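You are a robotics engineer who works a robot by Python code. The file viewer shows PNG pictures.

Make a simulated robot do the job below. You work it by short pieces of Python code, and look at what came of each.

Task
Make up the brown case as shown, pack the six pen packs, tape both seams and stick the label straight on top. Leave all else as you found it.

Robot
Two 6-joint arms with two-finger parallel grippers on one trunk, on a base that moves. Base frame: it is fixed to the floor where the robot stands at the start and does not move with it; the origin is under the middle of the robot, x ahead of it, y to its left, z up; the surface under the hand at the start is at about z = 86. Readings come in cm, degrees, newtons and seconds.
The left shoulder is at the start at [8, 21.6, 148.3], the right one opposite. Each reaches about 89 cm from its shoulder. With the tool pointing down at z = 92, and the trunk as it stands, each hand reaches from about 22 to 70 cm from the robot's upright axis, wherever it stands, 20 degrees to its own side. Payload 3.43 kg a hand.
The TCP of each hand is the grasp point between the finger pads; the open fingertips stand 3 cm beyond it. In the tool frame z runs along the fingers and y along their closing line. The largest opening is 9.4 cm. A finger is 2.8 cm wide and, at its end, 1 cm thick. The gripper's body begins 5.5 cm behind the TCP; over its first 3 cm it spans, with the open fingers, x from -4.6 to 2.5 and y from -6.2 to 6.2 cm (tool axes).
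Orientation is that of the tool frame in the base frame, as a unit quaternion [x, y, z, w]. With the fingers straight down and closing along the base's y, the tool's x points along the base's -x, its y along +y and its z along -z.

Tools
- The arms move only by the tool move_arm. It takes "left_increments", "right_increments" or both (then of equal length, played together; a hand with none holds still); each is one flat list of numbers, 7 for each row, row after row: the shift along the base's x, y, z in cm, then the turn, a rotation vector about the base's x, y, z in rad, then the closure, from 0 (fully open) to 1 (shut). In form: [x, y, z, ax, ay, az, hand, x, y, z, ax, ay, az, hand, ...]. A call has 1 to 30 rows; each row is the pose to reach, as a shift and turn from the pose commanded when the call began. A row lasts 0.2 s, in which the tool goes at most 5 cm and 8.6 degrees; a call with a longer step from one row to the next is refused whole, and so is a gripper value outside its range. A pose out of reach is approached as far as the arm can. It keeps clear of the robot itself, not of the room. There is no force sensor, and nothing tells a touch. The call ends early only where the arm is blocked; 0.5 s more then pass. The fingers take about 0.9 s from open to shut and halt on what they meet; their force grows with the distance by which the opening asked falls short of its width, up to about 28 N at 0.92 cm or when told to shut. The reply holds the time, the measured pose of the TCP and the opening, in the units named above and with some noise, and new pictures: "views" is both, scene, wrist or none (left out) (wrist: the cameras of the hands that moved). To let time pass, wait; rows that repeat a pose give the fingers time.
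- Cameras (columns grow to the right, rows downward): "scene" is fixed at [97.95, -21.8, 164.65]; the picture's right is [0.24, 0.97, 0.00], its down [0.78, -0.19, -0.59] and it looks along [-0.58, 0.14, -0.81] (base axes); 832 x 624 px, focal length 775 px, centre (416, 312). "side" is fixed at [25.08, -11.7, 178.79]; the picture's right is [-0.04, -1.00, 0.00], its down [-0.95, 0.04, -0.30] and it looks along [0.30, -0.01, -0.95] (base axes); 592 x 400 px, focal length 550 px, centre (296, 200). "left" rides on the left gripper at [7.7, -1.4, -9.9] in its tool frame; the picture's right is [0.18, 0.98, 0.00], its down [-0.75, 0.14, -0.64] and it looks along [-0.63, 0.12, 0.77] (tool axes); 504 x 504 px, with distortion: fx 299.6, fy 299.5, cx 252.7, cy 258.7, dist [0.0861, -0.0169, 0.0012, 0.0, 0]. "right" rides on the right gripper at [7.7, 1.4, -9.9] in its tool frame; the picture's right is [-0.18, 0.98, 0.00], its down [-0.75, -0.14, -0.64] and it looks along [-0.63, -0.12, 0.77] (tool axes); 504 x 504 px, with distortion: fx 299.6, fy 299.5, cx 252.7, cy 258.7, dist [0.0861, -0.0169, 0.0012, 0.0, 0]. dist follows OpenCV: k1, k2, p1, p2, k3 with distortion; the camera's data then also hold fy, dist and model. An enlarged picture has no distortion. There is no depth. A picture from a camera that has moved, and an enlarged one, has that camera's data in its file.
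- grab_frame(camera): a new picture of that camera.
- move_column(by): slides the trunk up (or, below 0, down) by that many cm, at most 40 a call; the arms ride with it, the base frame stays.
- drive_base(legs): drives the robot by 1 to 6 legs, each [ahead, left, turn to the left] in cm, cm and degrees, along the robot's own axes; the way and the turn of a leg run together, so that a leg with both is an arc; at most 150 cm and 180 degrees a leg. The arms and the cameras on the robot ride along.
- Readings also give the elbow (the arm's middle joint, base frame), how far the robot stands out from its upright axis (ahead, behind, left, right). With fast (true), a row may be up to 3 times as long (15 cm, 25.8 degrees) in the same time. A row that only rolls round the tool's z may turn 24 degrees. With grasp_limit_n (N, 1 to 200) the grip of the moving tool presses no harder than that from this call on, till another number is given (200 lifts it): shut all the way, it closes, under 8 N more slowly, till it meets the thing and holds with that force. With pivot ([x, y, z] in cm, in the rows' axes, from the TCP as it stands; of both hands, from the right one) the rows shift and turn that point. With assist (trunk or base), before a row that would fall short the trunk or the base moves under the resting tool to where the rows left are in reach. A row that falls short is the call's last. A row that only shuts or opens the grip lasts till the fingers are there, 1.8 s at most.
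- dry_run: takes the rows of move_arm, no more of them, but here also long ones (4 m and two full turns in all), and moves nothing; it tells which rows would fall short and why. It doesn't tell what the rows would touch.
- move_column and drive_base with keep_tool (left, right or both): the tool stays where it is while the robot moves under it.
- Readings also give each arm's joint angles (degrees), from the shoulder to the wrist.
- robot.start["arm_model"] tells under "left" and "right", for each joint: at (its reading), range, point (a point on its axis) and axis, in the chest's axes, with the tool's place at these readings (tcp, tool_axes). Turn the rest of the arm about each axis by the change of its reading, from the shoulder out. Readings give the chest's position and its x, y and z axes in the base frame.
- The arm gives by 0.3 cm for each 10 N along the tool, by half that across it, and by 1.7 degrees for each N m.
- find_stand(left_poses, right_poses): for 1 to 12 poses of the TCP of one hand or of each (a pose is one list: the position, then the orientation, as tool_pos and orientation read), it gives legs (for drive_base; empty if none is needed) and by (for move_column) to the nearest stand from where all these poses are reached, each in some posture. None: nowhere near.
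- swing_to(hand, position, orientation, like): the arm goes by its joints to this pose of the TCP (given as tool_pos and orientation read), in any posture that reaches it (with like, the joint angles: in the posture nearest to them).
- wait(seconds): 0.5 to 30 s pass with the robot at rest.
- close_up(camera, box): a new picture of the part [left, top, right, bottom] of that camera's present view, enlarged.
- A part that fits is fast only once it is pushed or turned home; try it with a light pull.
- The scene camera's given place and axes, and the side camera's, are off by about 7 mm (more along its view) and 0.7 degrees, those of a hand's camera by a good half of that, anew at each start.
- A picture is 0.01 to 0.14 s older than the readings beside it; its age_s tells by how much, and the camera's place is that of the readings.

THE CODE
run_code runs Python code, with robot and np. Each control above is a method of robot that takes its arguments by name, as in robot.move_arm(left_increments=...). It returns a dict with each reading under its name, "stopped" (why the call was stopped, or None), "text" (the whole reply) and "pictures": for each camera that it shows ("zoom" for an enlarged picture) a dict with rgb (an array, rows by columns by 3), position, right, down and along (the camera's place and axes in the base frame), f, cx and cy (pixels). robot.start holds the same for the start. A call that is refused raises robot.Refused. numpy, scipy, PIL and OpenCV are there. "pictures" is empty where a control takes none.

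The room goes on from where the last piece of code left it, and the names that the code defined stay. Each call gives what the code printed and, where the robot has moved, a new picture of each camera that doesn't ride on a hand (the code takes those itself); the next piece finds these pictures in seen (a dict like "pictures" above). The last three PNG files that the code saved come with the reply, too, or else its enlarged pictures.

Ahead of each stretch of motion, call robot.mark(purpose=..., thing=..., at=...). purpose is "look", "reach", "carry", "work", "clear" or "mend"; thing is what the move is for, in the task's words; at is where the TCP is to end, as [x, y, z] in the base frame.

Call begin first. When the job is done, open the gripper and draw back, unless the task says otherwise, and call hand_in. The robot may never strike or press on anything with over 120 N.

Request:
begin()

```text
The code runs in /workdir/runs/start0.
time_s: 0.0
left_tool_pos: [51.28, 28.27, 99.59]
left_orientation: [0.0, 1.0, 0.0, 0.0]
left_grip_width: 9.4
left_joint angles: [8.9, 14.1, 0.0, 93.7, 0.0, -107.7, -8.9]
left_elbow: [19.88, 23.59, 114.23]
right_tool_pos: [47.93, -11.7, 103.05]
right_orientation: [0.0, 1.0, 0.0, 0.0]
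right_grip_width: 9.38
right_joint angles: [-13.9, 11.0, 0.0, 104.3, 0.0, -115.2, 13.9]
right_elbow: [18.27, -19.03, 113.05]
trunk travel left (down, up): [-81.4, 2.6]
robot x, y, heading: [0.17, -0.16, 0.1]
stands out: [55.9, 33.2, 34.5, 30.4]
chest position: [0.06, -0.12, 148.3]
chest axes: [[1.0, 0.0, -0.0002], [0.0, 1.0, 0.0], [0.0002, 0.0, 1.0]]
at 0 s; pictures: scene, side
```

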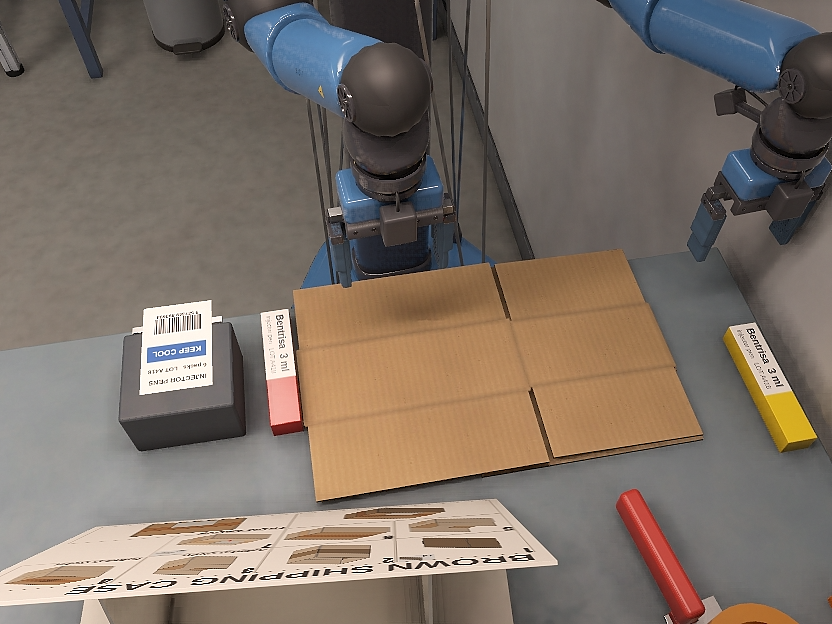

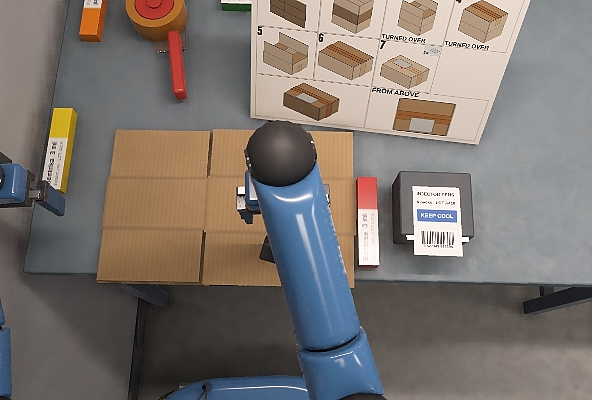

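```python
from PIL import Image
import cv2
print(robot.start.keys())
print(robot.start['arm_model'])
def save(p,name): Image.fromarray(p['rgb']).save(name)
r=robot.close_up(camera='side',box=[240,0,540,150]); print(r.keys()); p=r['pictures']['zoom']; print(p['rgb'].shape); save(p,'a.png')
r=robot.grab_frame(camera='left'); save(r['pictures']['left'],'b.png')
r=robot.grab_frame(camera='right'); save(r['pictures']['right'],'c.png')
print({k:v for k,v in r['pictures']['right'].items() if k!='rgb'})
```

```text
dict_keys(['stopped', 'text', 'time_s', 'left_tool_pos', 'left_orientation', 'left_grip_width', 'left_joint angles', 'left_elbow', 'right_tool_pos', 'right_orientation', 'right_grip_width', 'right_joint angles', 'right_elbow', 'trunk travel left (down, up)', 'robot x, y, heading', 'stands out', 'chest position', 'chest axes', 'pictures', 'arm_model'])
{'left': {'at': [8.88, 14.06, 0.0, 93.66, 0.0, -107.72, -8.88], 'range': [[-107.0, 107.0], [-66.0, 124.0], [0.0, 0.0], [2.0, 147.0], [-164.0, 164.0], [-115.0, 115.0], [-172.0, 172.0]], 'point': [[7.96, 21.56, 10.21], [7.97, 21.56, 0.02], [10.58, 21.97, -10.52], [20.22, 23.47, -34.23], [30.9, 25.14, -34.66], [51.22, 28.32, -28.09], [51.22, 28.32, -35.09]], 'axis': [[-0.0002, 0.0, 1.0], [0.1544, -0.988, 0.0], [0.0, 0.0, 0.0], [0.1544, -0.988, 0.0], [-0.9411, -0.1471, -0.3045], [0.1544, -0.988, 0.0], [-0.0002, -0.0001, 1.0]], 'slides': [False, False, False, False, False, False, False], 'tcp': [51.22, 28.32, -48.59], 'tool_axes': [[-1.0, 0.0, -0.0002], [0.0, 1.0, 0.0001], [0.0002, 0.0001, -1.0]]}, 'right': {'at': [-13.88, 11.05, 0.0, 104.27, 0.0, -115.16, 13.88], 'range': [[-107.0, 107.0], [-66.0, 124.0], [0.0, 0.0], [2.0, 147.0], [-164.0, 164.0], [-115.0, 115.0], [-172.0, 172.0]], 'point': [[7.96, -21.57, 10.21], [7.97, -21.57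, 0.02], [9.99, -21.07, -10.65], [18.24, -19.03, -34.84], [28.7, -16.45, -33.84], [47.65, -11.76, -24.6], [47.66, -11.76, -31.6]], 'axis': [[0.0002, 0.0, -1.0], [0.2399, -0.9708, 0.0], [0.0, 0.0, 0.0], [0.2399, -0.9708, 0.0], [0.8775, 0.2169, 0.4278], [0.2399, -0.9708, 0.0001], [0.0028, 0.0006, -1.0]], 'slides': [False, False, False, False, False, False, False], 'tcp': [47.7, -11.75, -45.1], 'tool_axes': [[-1.0, 0.0, -0.0028], [0.0, 1.0, 0.0006], [0.0028, 0.0006, -1.0]]}}
dict_keys(['stopped', 'text', '1.97 times; it has an f, cx and cy of its own', 'pictures'])
(400, 592, 3)
{'position': array([ 40.03, -10.18, 113.03]), 'right': array([0.1845, 0.9828, 0.0013]), 'down': array([ 0.7513, -0.1419,  0.6446]), 'along': array([ 0.6336, -0.1179, -0.7646]), 'f': 299.6, 'cx': 252.7, 'cy': 258.7, 'fy': 299.5, 'dist': array([ 0.0861, -0.0169,  0.0012,  0.    ,  0.    ]), 'model': 'radial', 'age_s': 0.066}
at 0 s; pictures: a.png, b.png, c.png
```

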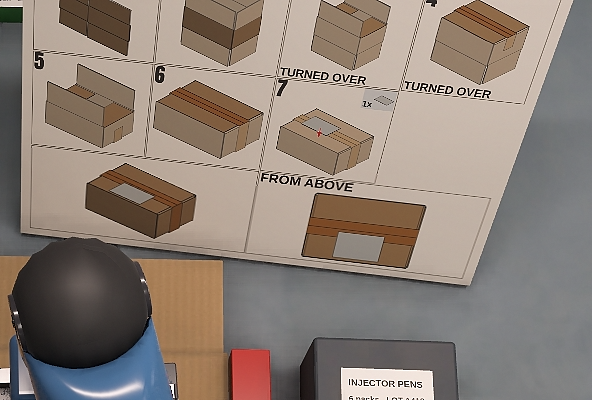

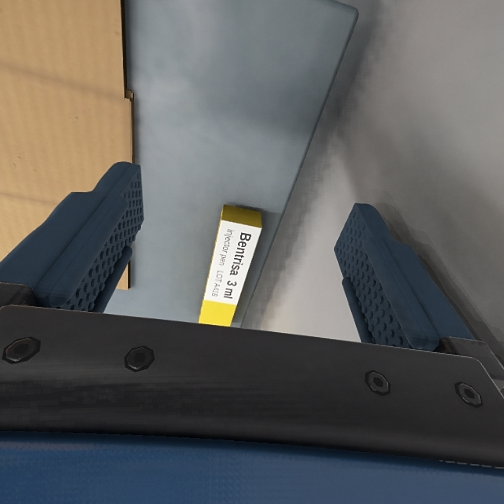

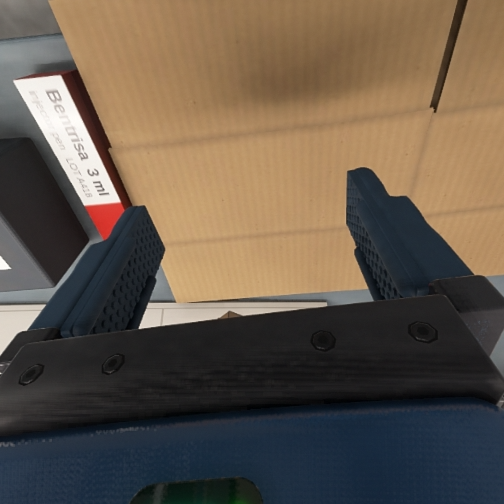

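```python
def zoom(cam,box,name):
    r=robot.close_up(camera=cam,box=box); p=r['pictures']['zoom']; save(p,name); return p
zoom('side',[245,0,395,100],'a.png')
zoom('side',[365,0,515,100],'b.png')
zoom('side',[245,60,495,160],'c.png')
```

```text
at 0 s; pictures: a.png, b.png, c.png
```

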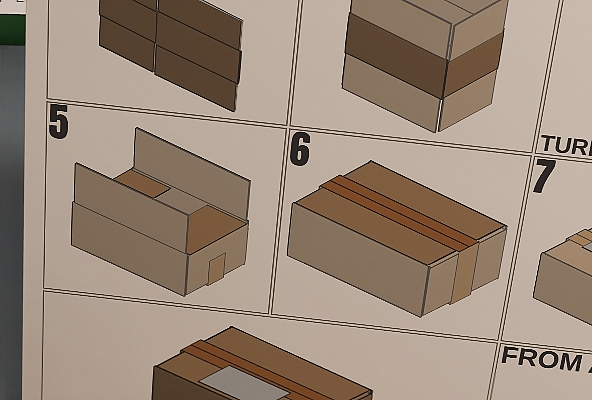

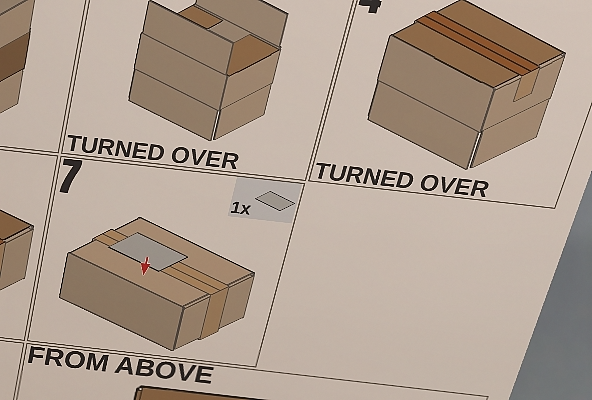

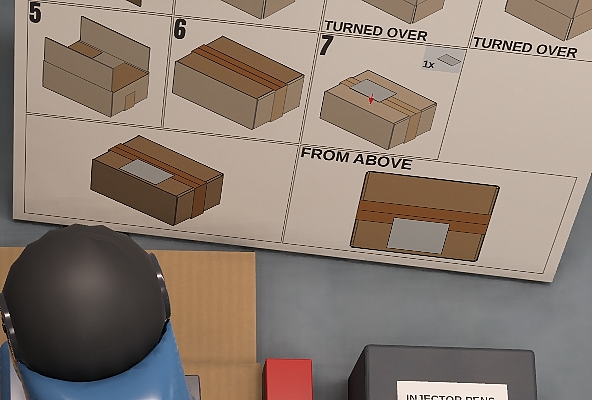

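```python
p=zoom('scene',[0,480,300,624],'a.png')
p=zoom('scene',[270,480,570,624],'b.png')
zoom('side',[50,0,260,140],'c.png')
```

```text
at 0 s; pictures: a.png, b.png, c.png
```

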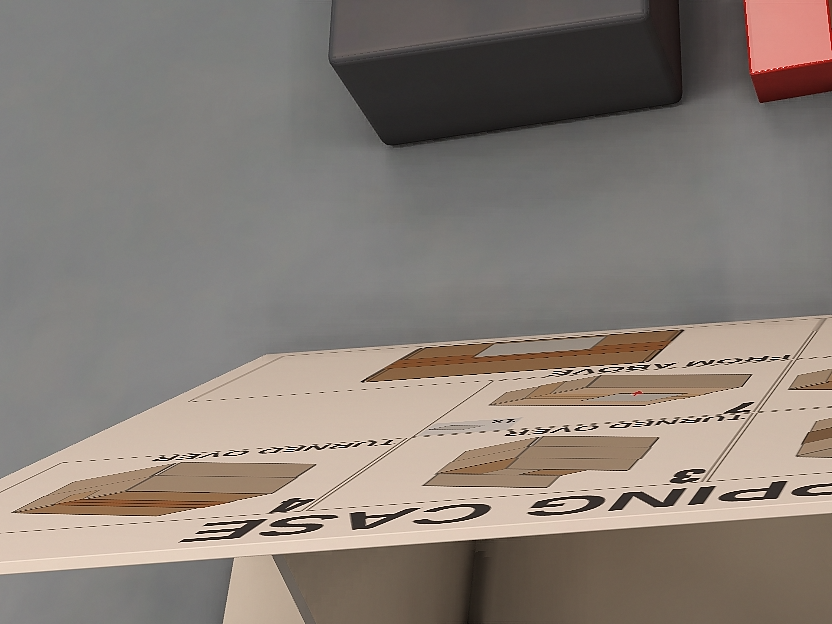

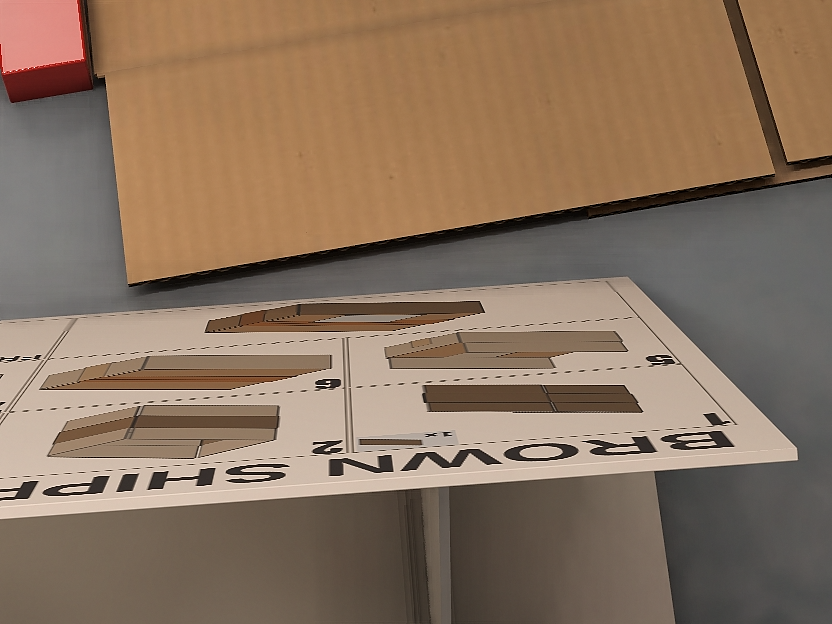

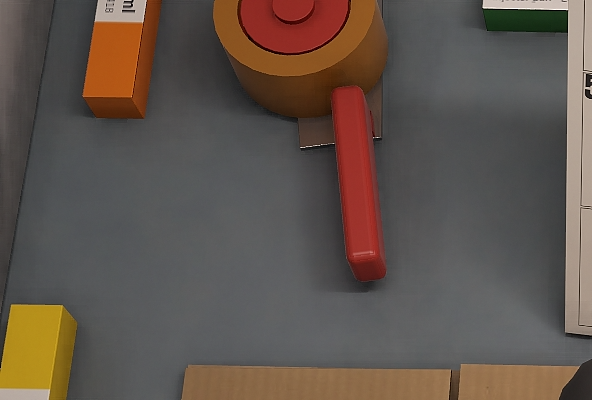

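```python
from scipy.spatial.transform import Rotation as Rot
np.set_printoptions(precision=2,suppress=True,linewidth=150)
def ray(p,u,v):
    if 'dist' in p and p.get('dist') is not None and np.any(p['dist']):
        K=np.array([[p['f'],0,p['cx']],[0,p.get('fy',p['f']),p['cy']],[0,0,1]])
        x,y=cv2.undistortPoints(np.array([[[u,v]]],float),K,np.array(p['dist']))[0,0]
    else:
        x=(u-p['cx'])/p['f']; y=(v-p['cy'])/p['f']
    d=np.array(p['along'])+x*np.array(p['right'])+y*np.array(p['down'])
    return np.array(p['position'],float),d/np.linalg.norm(d)
def onz(p,u,v,z):
    o,d=ray(p,u,v); return o+d*(z-o[2])/d[2]
def proj(p,X):
    X=np.array(X,float)-np.array(p['position'])
    c=np.array([X@p['right'],X@p['down'],X@p['along']])
    x,y=c[0]/c[2],c[1]/c[2]
    if 'dist' in p and p.get('dist') is not None and np.any(p['dist']):
        k1,k2,p1,p2,k3=p['dist']; r2=x*x+y*y; s=1+k1*r2+k2*r2*r2+k3*r2**3
        x,y=x*s+2*p1*x*y+p2*(r2+2*x*x), y*s+p1*(r2+2*y*y)+2*p2*x*y
    return np.array([p['cx']+p['f']*x,p['cy']+p.get('fy',p['f'])*y])
def tri(*obs):
    A=np.zeros((3,3));b=np.zeros(3);rs=[]
    for p,u,v in obs:
        o,d=ray(p,u,v);M=np.eye(3)-np.outer(d,d);A+=M;b+=M@o;rs.append((o,M))
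    X=np.linalg.solve(A,b)
    return X,[round(float(np.linalg.norm(M@(X-o))),2) for o,M in rs]
S0=robot.start['pictures']['scene']; D0=robot.start['pictures']['side']
print({k:v for k,v in S0.items() if k!='rgb'});print({k:v for k,v in D0.items() if k!='rgb'})
for n,a,b in [('far-right',(316,501),(353,132)),('far-left',(703,436),(116,130)),('near-left',(622,250),(96,281)),('near-right',(293,290),(354,287)),('red top far R',(271,425),(377,178)),('yellow far',(817,437),(54,108)),('handle',(628,491),(180,94)),('label',(144,308),(463,256)),('card BL',(497,499),(250,118)),('card BR',(95,527),(480,144))]:
    print(n,tri((S0,*a),(D0,*b)),onz(S0,*a,86.5),onz(D0,*b,86.5))
z1=zoom('scene',[280,230,510,400],'a.png')
z2=zoom('scene',[490,230,720,400],'b.png')
z3=zoom('scene',[490,350,720,520],'c.png')
```

```text
{'position': array([ 97.95, -21.8 , 164.65]), 'right': array([0.24, 0.97, 0.  ]), 'down': array([ 0.78, -0.19, -0.59]), 'along': array([-0.58,  0.14, -0.81]), 'f': 774.6, 'cx': 416.0, 'cy': 312.0, 'age_s': 0.077}
{'position': array([ 25.08, -11.7 , 178.79]), 'right': array([-0.04, -1.  ,  0.  ]), 'down': array([-0.95,  0.04, -0.3 ]), 'along': array([ 0.3 , -0.01, -0.95]), 'f': 549.5, 'cx': 296.0, 'cy': 200.0, 'age_s': 0.062}
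far-right (array([ 65.42, -23.75,  90.09]), [0.43, 0.43]) [ 63.79 -24.3   86.5 ] [ 67.08 -23.79  86.5 ]
far-left (array([67.69, 18.24, 89.17]), [0.52, 0.52]) [66.61 19.07 86.5 ] [69.16 19.69 86.5 ]
near-left (array([40.82, 19.98, 89.23]), [0.39, 0.39]) [38.78 21.05 86.5 ] [41.4  21.36 86.5 ]
near-right (array([ 38.12, -21.98,  90.29]), [0.44, 0.44]) [ 34.99 -22.45  86.5 ] [ 38.72 -21.97  86.5 ]
red top far R (array([ 56.3 , -27.02,  91.12]), [0.37, 0.37]) [ 53.62 -27.74  86.5 ] [ 57.97 -27.44  86.5 ]
yellow far (array([71.44, 28.84, 91.08]), [0.47, 0.47]) [69.78 31.4  86.5 ] [74.1  31.49 86.5 ]
handle (array([72.75,  6.48, 92.34]), [0.39, 0.39]) [70.68  8.31 86.5 ] [76.11  8.13 86.5 ]
label (array([ 41.39, -38.3 ,  96.09]), [0.39, 0.39]) [ 33.34 -41.06  86.5 ] [ 43.28 -40.93  86.5 ]
card BL (array([69.23, -5.62, 89.13]), [0.49, 0.49]) [68.18 -5.57 86.5 ] [70.64 -4.94 86.5 ]
card BR (array([ 62.56, -45.85,  89.52]), [0.24, 0.24]) [ 61.09 -47.08  86.5 ] [ 63.81 -46.74  86.5 ]
at 0 s; pictures: a.png, b.png, c.png
```

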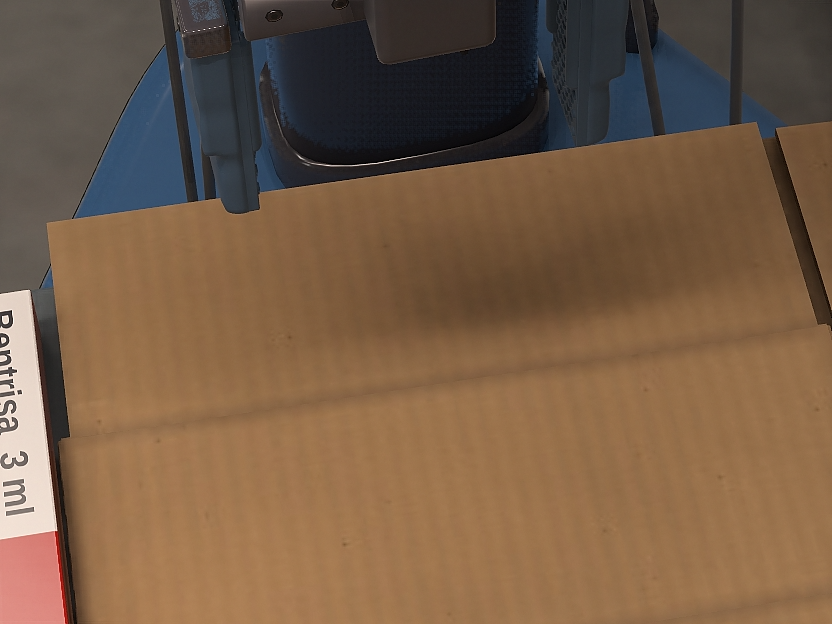

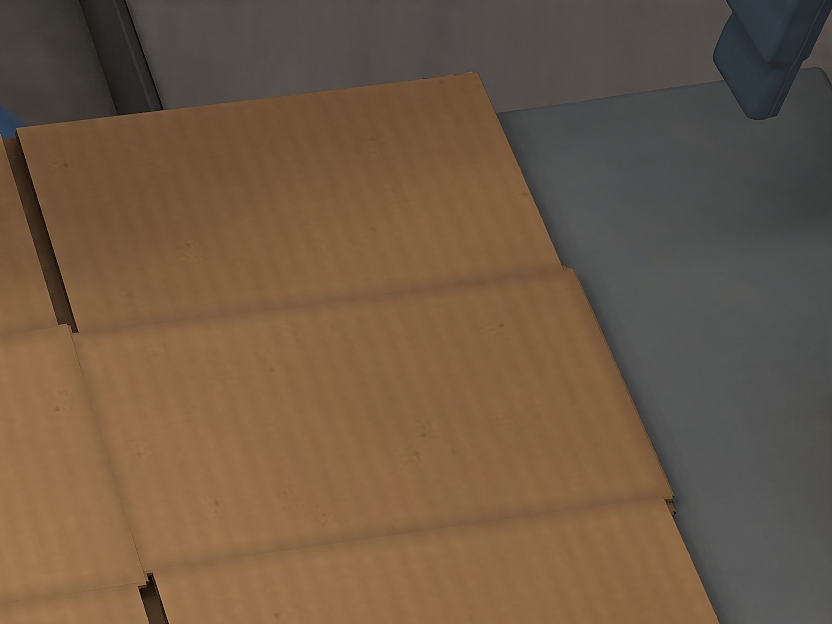

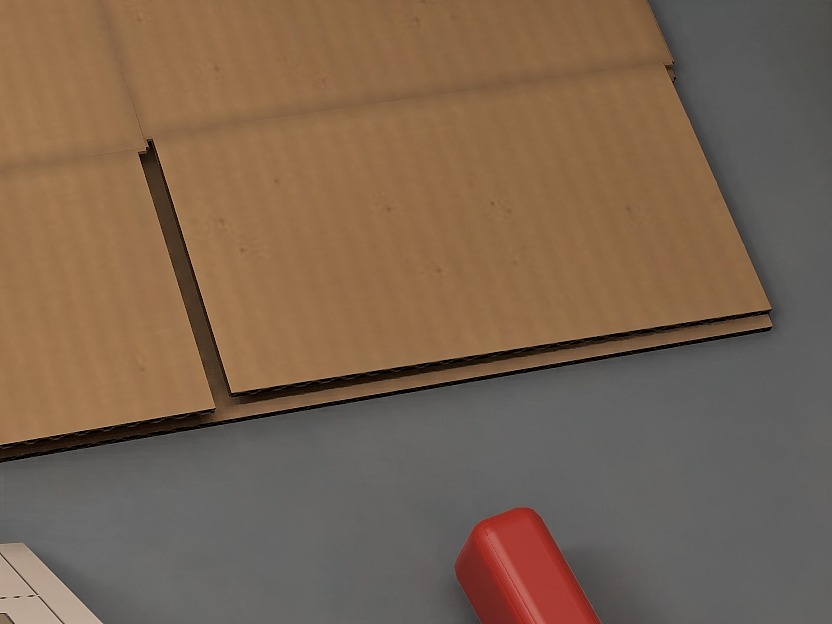

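```python
np.set_printoptions(precision=4)
print({k:v for k,v in S0.items() if k!='rgb'});print({k:v for k,v in z1.items() if k!='rgb'})
np.set_printoptions(precision=2)
z1=zoom('scene',[600,480,832,624],'a.png')
z2=zoom('side',[110,0,215,70],'b.png')
z3=zoom('scene',[100,280,330,460],'c.png')
```

```text
{'position': array([ 97.95, -21.8 , 164.65]), 'right': array([0.2399, 0.9708, 0.    ]), 'down': array([ 0.782 , -0.1932, -0.5925]), 'along': array([-0.5752,  0.1421, -0.8056]), 'f': 774.6, 'cx': 416.0, 'cy': 312.0, 'age_s': 0.077}
{'position': array([ 97.95, -21.8 , 164.65]), 'right': array([0.2399, 0.9708, 0.    ]), 'down': array([ 0.782 , -0.1932, -0.5925]), 'along': array([-0.5752,  0.1421, -0.8056]), 'f': 2802.0, 'cx': 492.0, 'cy': 301.1, 'age_s': 0.077}
at 0 s; pictures: a.png, b.png, c.png
```

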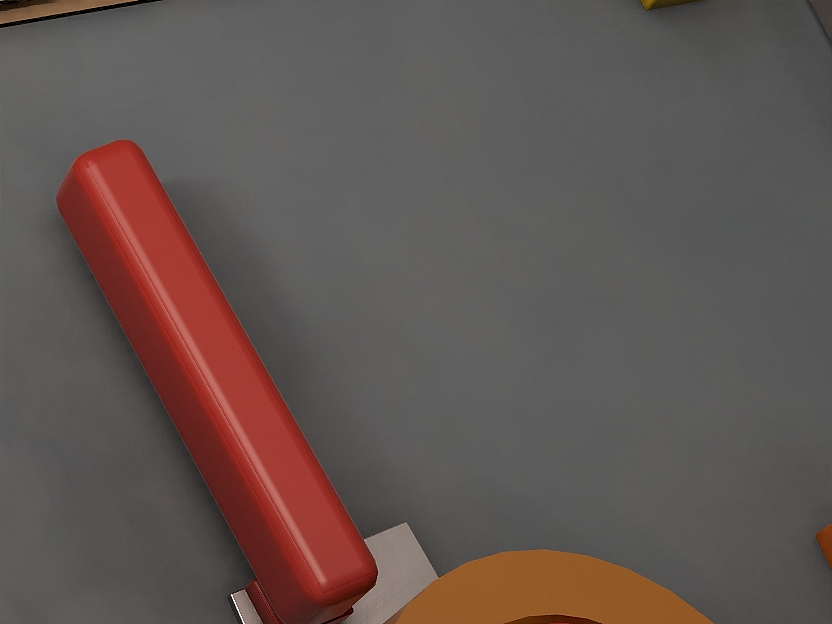

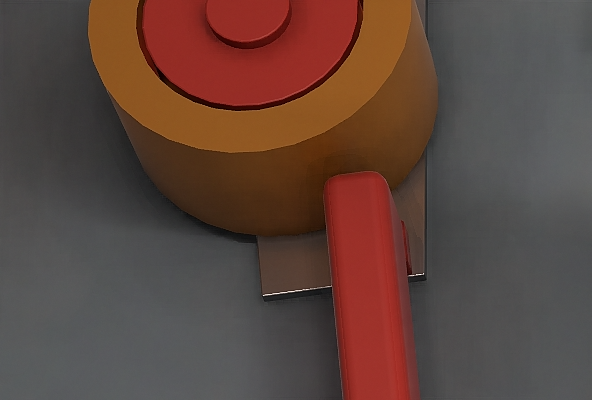

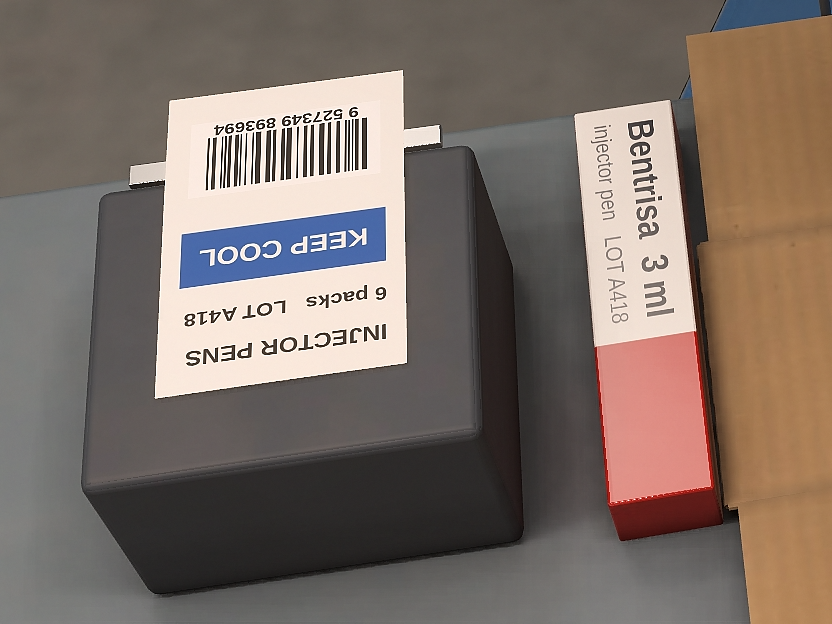

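```python
z1=zoom('side',[345,160,495,275],'a.png')
z2=zoom('side',[370,80,480,150],'b.png')
z3=zoom('side',[262,68,362,135],'c.png')
```

```text
at 0 s; pictures: a.png, b.png, c.png
```

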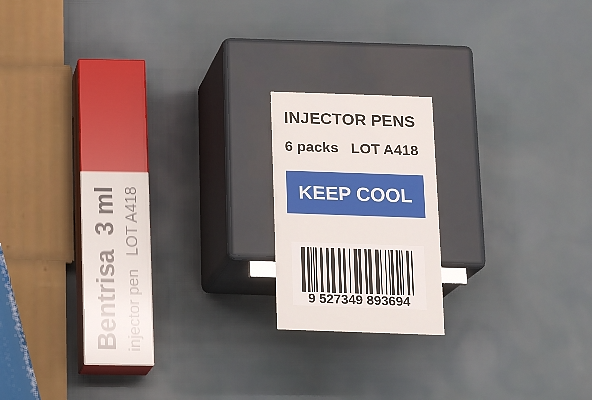

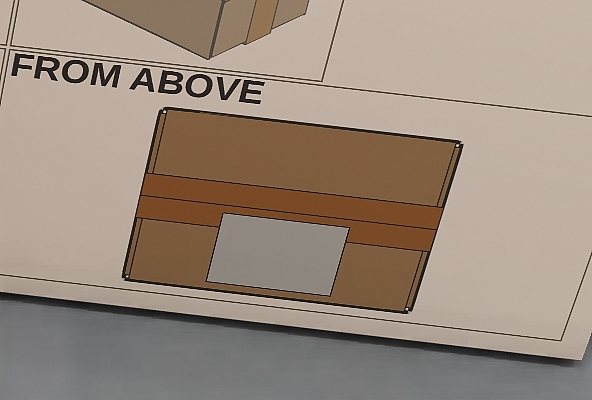

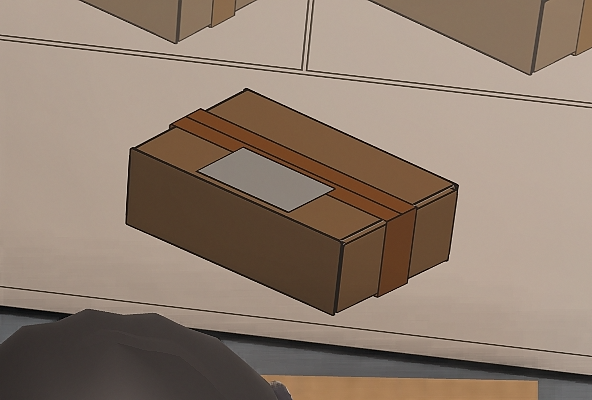

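```python
from scipy.optimize import least_squares
from scipy.spatial.transform import Slerp
AM=robot.start['arm_model']
def fk(h,q,chest=None,allpts=False):
    m=AM[h]; R=np.eye(3); t=np.zeros(3); pts=[]
    for i in range(7):
        p=np.array(m['point'][i]); a=np.array(m['axis'][i]); pts.append(R@p+t)
        if np.linalg.norm(a)<0.5: continue
        Ri=Rot.from_rotvec(a/np.linalg.norm(a)*np.radians(q[i]-m['at'][i])).as_matrix()
        t=t+R@(p-Ri@p); R=R@Ri
    P=R@np.array(m['tcp'])+t; Rt=R@np.array(m['tool_axes']).T
    c,C=chest if chest is not None else CH
    if allpts: return C@P+c,C@Rt,[C@x+c for x in pts]
    return C@P+c,C@Rt
ST=dict(robot.start)
CH=(np.array(ST['chest position']),np.array(ST['chest axes']).T)
for h in ['left','right']:
    print(fk(h,ST[h+'_joint angles']))
def ik(h,P,R,q0,chest=None):
    rg=np.array(AM[h]['range']); idx=[0,1,3,4,5,6]
    def f(x):
        q=np.zeros(7);q[idx]=x;p,r=fk(h,q,chest)
        return np.r_[p-P,30*Rot.from_matrix(r@R.T).as_rotvec()]
    x0=np.clip(np.array(q0,float)[idx],rg[idx,0]+.01,rg[idx,1]-.01)
    s=least_squares(f,x0,bounds=(rg[idx,0],rg[idx,1]),max_nfev=40)
    q=np.zeros(7);q[idx]=s.x
    return q,float(np.linalg.norm(s.fun))
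def draw(p,pts,name=None,col=(0,255,0),lines=[],img=None):
    im=p['rgb'].copy() if img is None else img
    for X in pts:
        u=proj(p,X); cv2.circle(im,(int(round(u[0]*16)),int(round(u[1]*16))),2*16,col,1,cv2.LINE_AA,4)
    for a,b in lines:
        L=[proj(p,np.array(a)*(1-t)+np.array(b)*t) for t in np.linspace(0,1,6)]
        for u,v in zip(L[:-1],L[1:]):
            if max(abs(u).max(),abs(v).max())<1e4: cv2.line(im,(int(u[0]*16),int(u[1]*16)),(int(v[0]*16),int(v[1]*16)),col,1,cv2.LINE_AA,4)
    if name: Image.fromarray(im).save(name)
    return im
def tips(h,st=None):
    st=st or ST
    P=np.array(st[h+'_tool_pos']);R=Rot.from_quat(st[h+'_orientation']).as_matrix();w=st[h+'_grip_width']/2
    return [P+R@np.array([x,s*(w+d),3]) for s in(-1,1) for d in (0,1) for x in(-1.4,1.4)]
za=zoom('scene',[320,210,480,330],'a.png');draw(za,tips('right'),'a.png')
zb=zoom('scene',[672,170,832,290],'b.png');draw(zb,tips('left'),'b.png')
zc=zoom('side',[0,140,120,240],'c.png');draw(zc,tips('left'),'c.png');
```

```text
(array([51.32, 28.22, 99.75]), array([[-1., -0.,  0.],
       [ 0.,  1.,  0.],
       [-0.,  0., -1.]]))
(array([ 47.7 , -11.87, 103.17]), array([[-1.,  0.,  0.],
       [-0.,  1.,  0.],
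       [-0.,  0., -1.]]))
at 0 s; pictures: a.png, b.png, c.png
```

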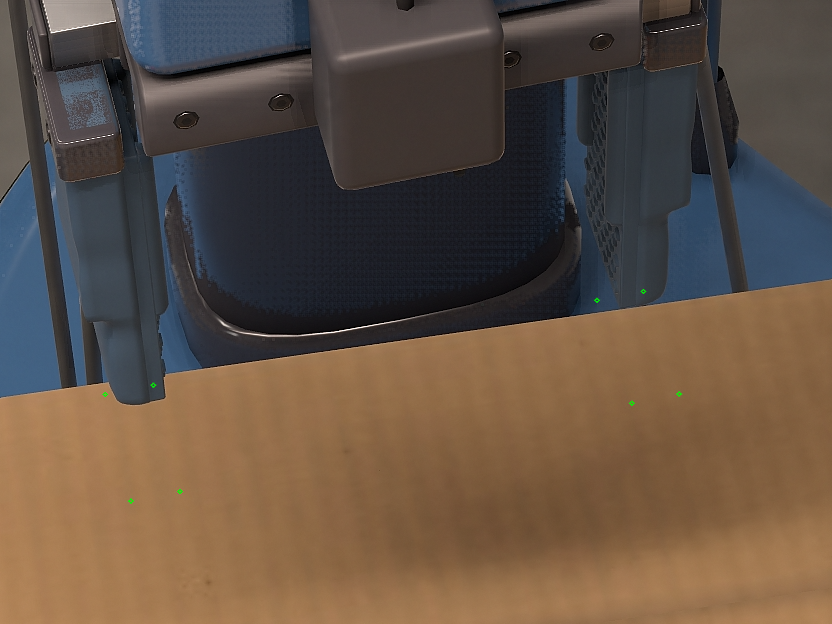

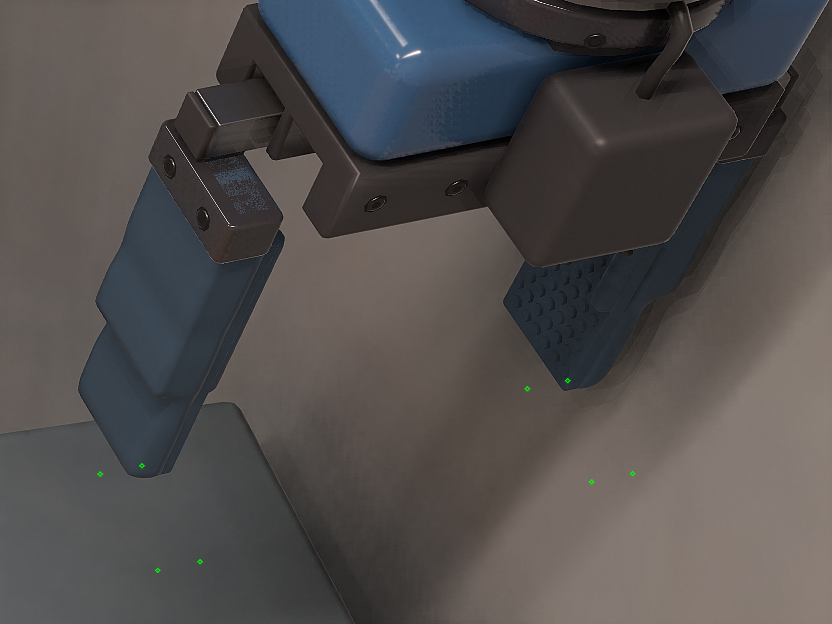

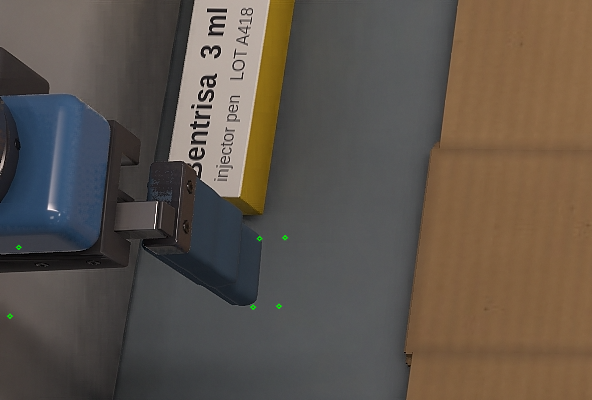

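```python
from scipy.interpolate import PchipInterpolator
RD=np.array([[-1.,0,0],[0,1,0],[0,0,-1]])
def Rx(a): return Rot.from_euler('x',a,degrees=True).as_matrix()
def Ry(a): return Rot.from_euler('y',a,degrees=True).as_matrix()
def Rz(a): return Rot.from_euler('z',a,degrees=True).as_matrix()
def ori(yaw=0,pitch=0,roll=0):
    # pitch: fingers tilt from straight down toward heading yaw; roll about tool z
    return Rz(yaw)@Ry(-pitch)@RD@Rz(roll)
def RZY(z,y):
    z=np.array(z,float);z/=np.linalg.norm(z);y=np.array(y,float);y-=z*(y@z);y/=np.linalg.norm(y)
    return np.c_[np.cross(y,z),y,z]
def meas(h,st=None):
    st=st or ST
    return np.array(st[h+'_tool_pos'],float),Rot.from_quat(st[h+'_orientation']).as_matrix()
CMD={h:[*meas(h),0.0] for h in('left','right')}
def G(w): return float(np.clip(1-w/9.4,0,1))
def upd(r):
    global CH
    for k,v in r.items():
        if k not in('pictures','text'): ST[k]=v
    if 'chest position' in r: CH=(np.array(r['chest position']),np.array(r['chest axes']).T)
def path(h,wps,start=None):
    # wps: list of (pos or None, R or None, grip or None, rows) -> smooth rows
    P,R,g=start or CMD[h]; T=[0];Ps=[np.array(P)];Rs=[R];gs=[g]
    for p,r,gg,n in wps:
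        T.append(T[-1]+n);Ps.append(Ps[-1] if p is None else np.array(p,float));Rs.append(Rs[-1] if r is None else r);gs.append(gs[-1] if gg is None else gg)
    t=np.arange(1,T[-1]+1)
    if len(T)>2: Pi=PchipInterpolator(T,np.array(Ps))(t)
    else: Pi=np.array([np.interp(t,T,np.array(Ps)[:,k]) for k in range(3)]).T
    Ri=Slerp(T,Rot.from_matrix(np.array(Rs)))(t).as_matrix(); gi=np.interp(t,T,gs)
    return [(Pi[i],Ri[i],float(gi[i])) for i in range(len(t))]
def lin(h,wps,start=None):
    out=[];s=start or CMD[h]
    for w in wps:
        out+=path(h,[w],s); s=list(out[-1])
    return out
def rows(h,pts,start=None):
    P,R,g=start or CMD[h]; o=[]
    for p,r,gg in pts: o+=[*map(float,p-P),*map(float,Rot.from_matrix(r@R.T).as_rotvec()),float(np.clip(gg,0,1))]
    return o
def steps(h,pts,start=None):
    a=[start or CMD[h]]+list(pts)
    return (max(np.linalg.norm(b[0]-c[0]) for b,c in zip(a,a[1:])),max(np.degrees(Rot.from_matrix(b[1]@c[1].T).magnitude()) for b,c in zip(a,a[1:])))
def check(h,pts,q0=None,chest=None,every=1,start=None,verbose=True):
    q=np.array(ST[h+'_joint angles'] if q0 is None else q0,float); Q=[];bad=[]
    for i,(p,r,g) in enumerate(pts):
        q2,e=ik(h,p,r,q,chest)
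        if e>0.3 or (i>0 and abs(q2-q).max()>30): bad.append((i,round(e,1),int(abs(q2-q).max())))
        q=q2;Q.append(q)
    Q=np.array(Q)
    if verbose: print(h,'n',len(pts),'step %.1f %.1f'%steps(h,pts,start),'bad',bad,'\n  min',Q.min(0).round(),'max',Q.max(0).round(),'end',Q[-1].round())
    return Q
def status():
    for h in('left','right'):
        P,R=meas(h);print(h,P,'err',P-CMD[h][0],'ang %.1f'%np.degrees(Rot.from_matrix(R@CMD[h][1].T).magnitude()),'w',ST[h+'_grip_width'],'q',np.round(ST[h+'_joint angles']))
    print('t',ST['time_s'],'chest',ST['chest position'])
LOG=[]
def go(L=None,R=None,quiet=False,**kw):
    n=max(len(L or []),len(R or [])); d={}
    for h,pts in(('left',L),('right',R)):
        if pts:
            pts=list(pts)+[pts[-1]]*(n-len(pts)); d[h]=pts
            s=steps(h,pts); assert s[0]<5.0 and s[1]<24,(h,s)
    k=int(np.ceil(n/30)); m=int(np.ceil(n/k))
    for i in range(0,n,m):
        a={h+'_increments':rows(h,p[i:i+m]) for h,p in d.items()}
        r=robot.move_arm(**a,**kw); upd(r)
        if r['stopped']:
            print('STOPPED',r['stopped']); print(r['text'][:900])
            for h,p in d.items(): CMD[h]=[*meas(h),p[min(i+m,n)-1][2]]
            status(); return False
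        for h,p in d.items(): CMD[h]=list(p[min(i+m,n)-1])
    if not quiet: status()
    return True
def dry(L=None,R=None):
    n=max(len(L or []),len(R or []));a={}
    for h,pts in(('left',L),('right',R)):
        if pts:
            pts=list(pts)+[pts[-1]]*(n-len(pts))
            if n>30: pts=[pts[int(round(i))] for i in np.linspace(0,n-1,30)]
            a[h+'_increments']=rows(h,pts)
    print(robot.dry_run(**a)['text'])
def grab(c,name=None):
    p=robot.grab_frame(camera=c)['pictures'][c]; p['cam']=c; p['st']=dict(ST)
    if name: save(p,name)
    return p
L0=grab('left');R0=grab('right')
CAMT={'left':(np.array([7.7,-1.4,-9.9]),),'right':(np.array([7.7,1.4,-9.9]),)}
def simcam(h,P,R):
    p0={'left':L0,'right':R0}[h];P0,Rr=meas(h,p0['st']);M=R@Rr.T
    q=dict(p0);q['position']=P+M@(p0['position']-P0)
    for k in('right','down','along'):q[k]=M@p0[k]
    return q
P=np.array([72,14,119.]);R=ori(-15,20)
c=simcam('left',P,R);print(c['position'])
for X in [(72,8,88),(86,11,88),(100,10,86),(92,-3,88),(88,24,88),(105,-15,86),(105,25,86)]:print(X,proj(c,X))
pts=path('left',[(P,R,None,9)]);check('left',pts);dry(L=pts)
```

```text
[ 61.26  15.36 125.83]
(72, 8, 88) [209.37 -37.68]
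(86, 11, 88) [254.54 109.01]
(100, 10, 86) [256.1 177. ]
(92, -3, 88) [168.29 149.  ]
(88, 24, 88) [352.42 117.89]
(105, -15, 86) [133.66 197.16]
(105, 25, 86) [338.12 194.96]
left n 9 step 3.5 2.8 bad [] 
  min [  -6.   17.    0.   76.    1. -108.   -8.] max [   7.   45.    0.   93.    3. -101.   -7.] end [  -6.   45.    0.   76.    3. -101.   -8.]
every row is in reach
at 0 s; pictures: scene, side
```

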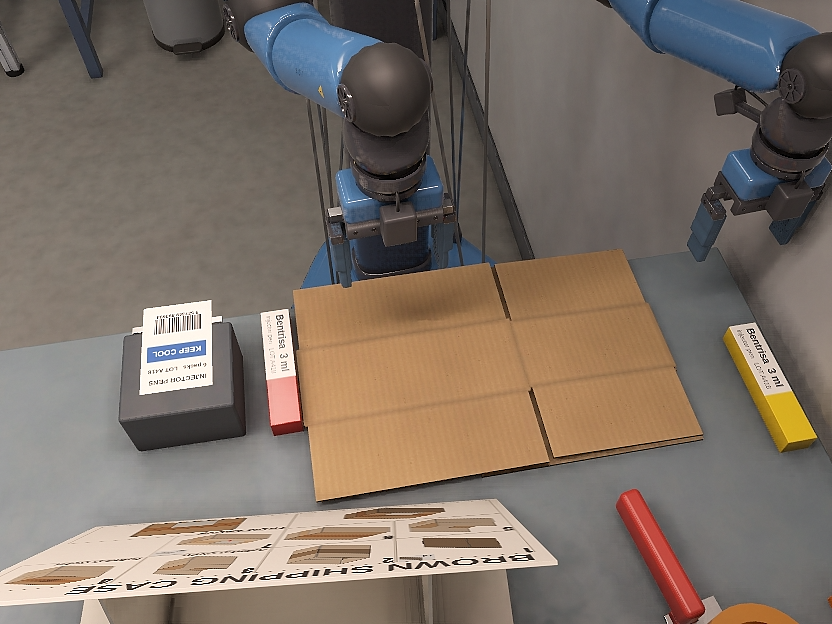

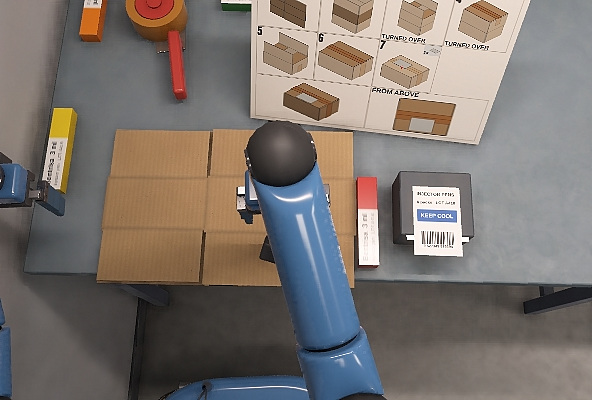

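```python
P=np.array([72,14,117.]);R=ori(-12,15)
robot.mark(purpose='look',thing='tape gun and pen packs',at=list(P))
pts=path('left',[(P,R,None,8)]);check('left',pts)
go(L=pts)
L1=grab('left','a.png')
zL1=zoom('left',[170,20,370,220],'b.png');zL1['cam']='left';zL1['st']=dict(ST)
```

```text
left n 8 step 3.8 2.4 bad [] 
  min [  -6.   17.    0.   69.    0. -109.   -8.] max [   6.   47.    0.   93.    2. -101.   -5.] end [  -6.   47.    0.   69.    2. -101.   -5.]
left [ 72.01  14.06 117.16] err [0.01 0.06 0.16] ang 0.1 w 9.4 q [  -6.   47.    0.   70.    2. -102.   -5.]
right [ 47.94 -11.69 103.02] err [ 0.01  0.01 -0.03] ang 0.0 w 9.38 q [ -14.   11.    0.  104.    0. -115.   14.]
t 2.2 chest [0.05, -0.11, 148.3]
at 2 s; pictures: scene, side, a.png, b.png
```

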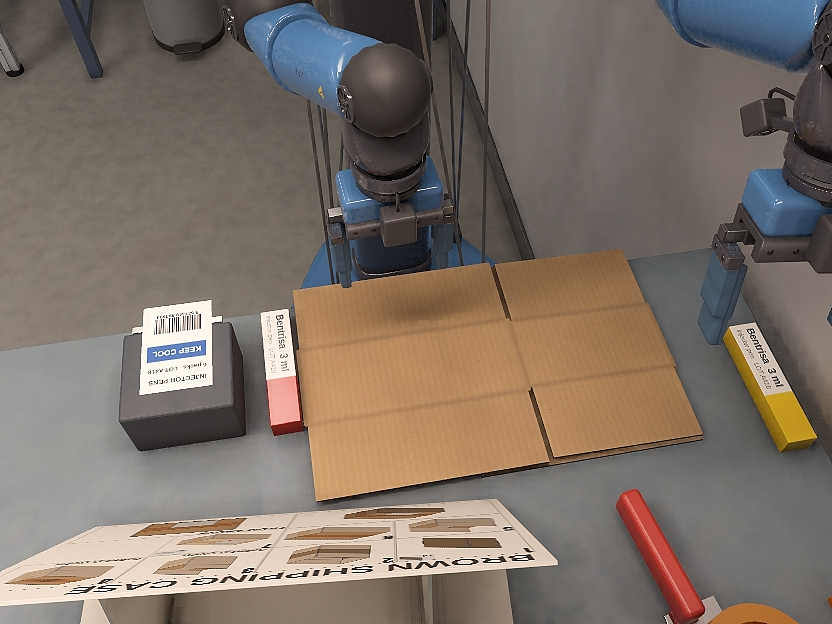

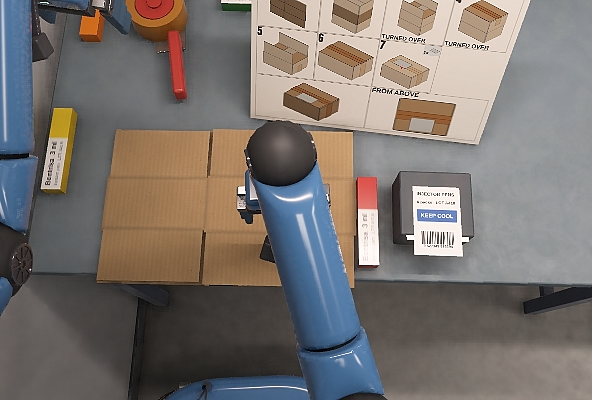

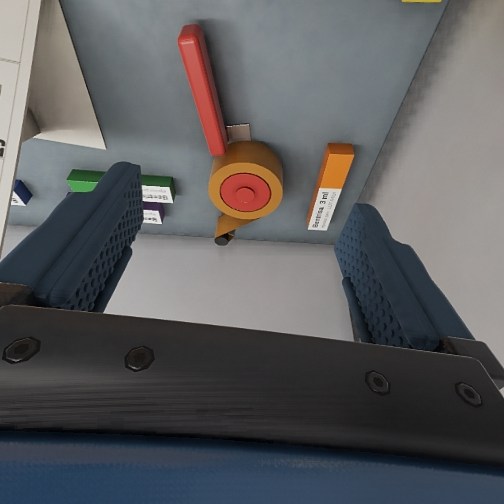

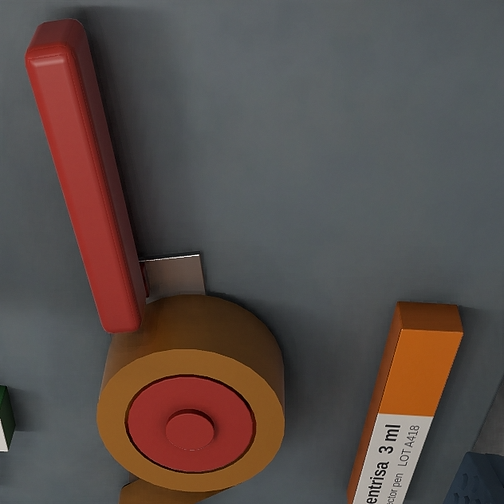

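```python
def zoom(cam,box,name):
    r=robot.close_up(camera=cam,box=box); p=r['pictures']['zoom']; p['cam']=cam;p['st']=dict(ST); save(p,name); return p
zL2=zoom('left',[190,165,280,255],'a.png')
zL3=zoom('left',[0,90,190,280],'b.png')
zL4=zoom('left',[190,100,280,190],'c.png')
```

```text
at 2 s; pictures: a.png, b.png, c.png
```

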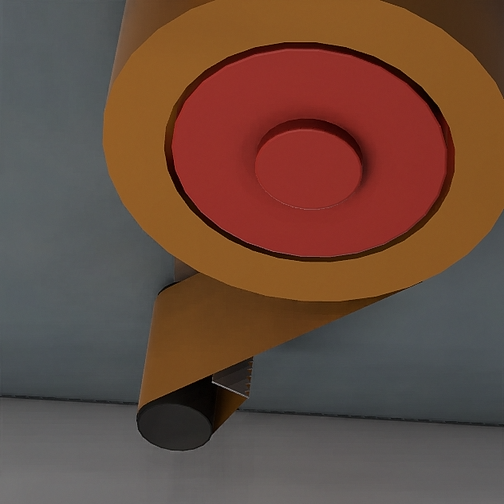

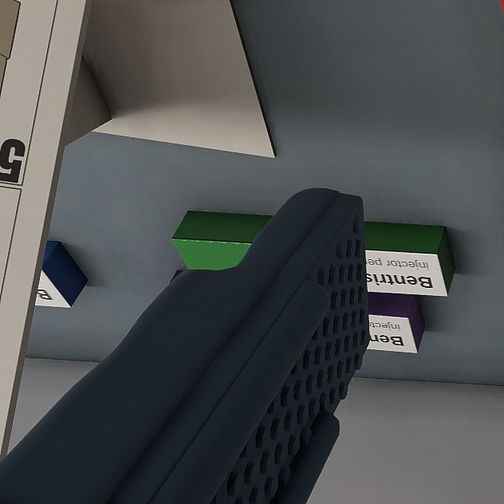

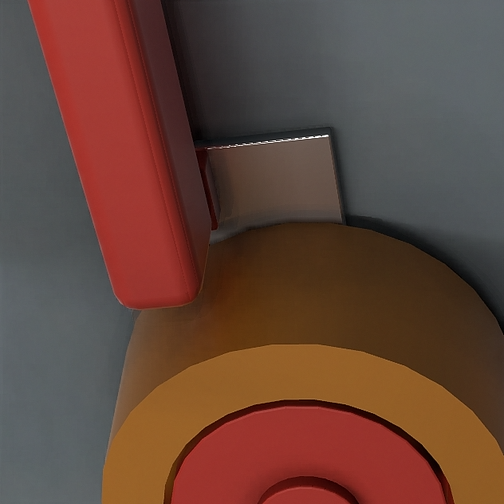

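```python
def fing(h,st=None):
    st=st or ST
    P,R=meas(h,st);w=st[h+'_grip_width']/2
    return [P+R@np.array([x,s*w,3]) for s in(-1,1) for x in(-1.4,1.4)]
zfl=zoom('left',[100,80,400,380],'a.png');draw(zfl,fing('left'),'a.png')
zfr=zoom('right',[100,80,400,380],'b.png');draw(zfr,fing('right'),'b.png')
zR=zoom('right',[0,40,200,240],'c.png')
print({k:v for k,v in zR.items() if k not in('rgb','st')})
```

```text
{'position': array([ 40.05, -10.17, 113.  ]), 'right': array([0.18, 0.98, 0.  ]), 'down': array([ 0.75, -0.14,  0.64]), 'along': array([ 0.63, -0.12, -0.76]), 'f': 783.5, 'cx': 633.2, 'cy': 551.2, 'age_s': 0.09, 'cam': 'right'}
at 2 s; pictures: a.png, b.png, c.png
```

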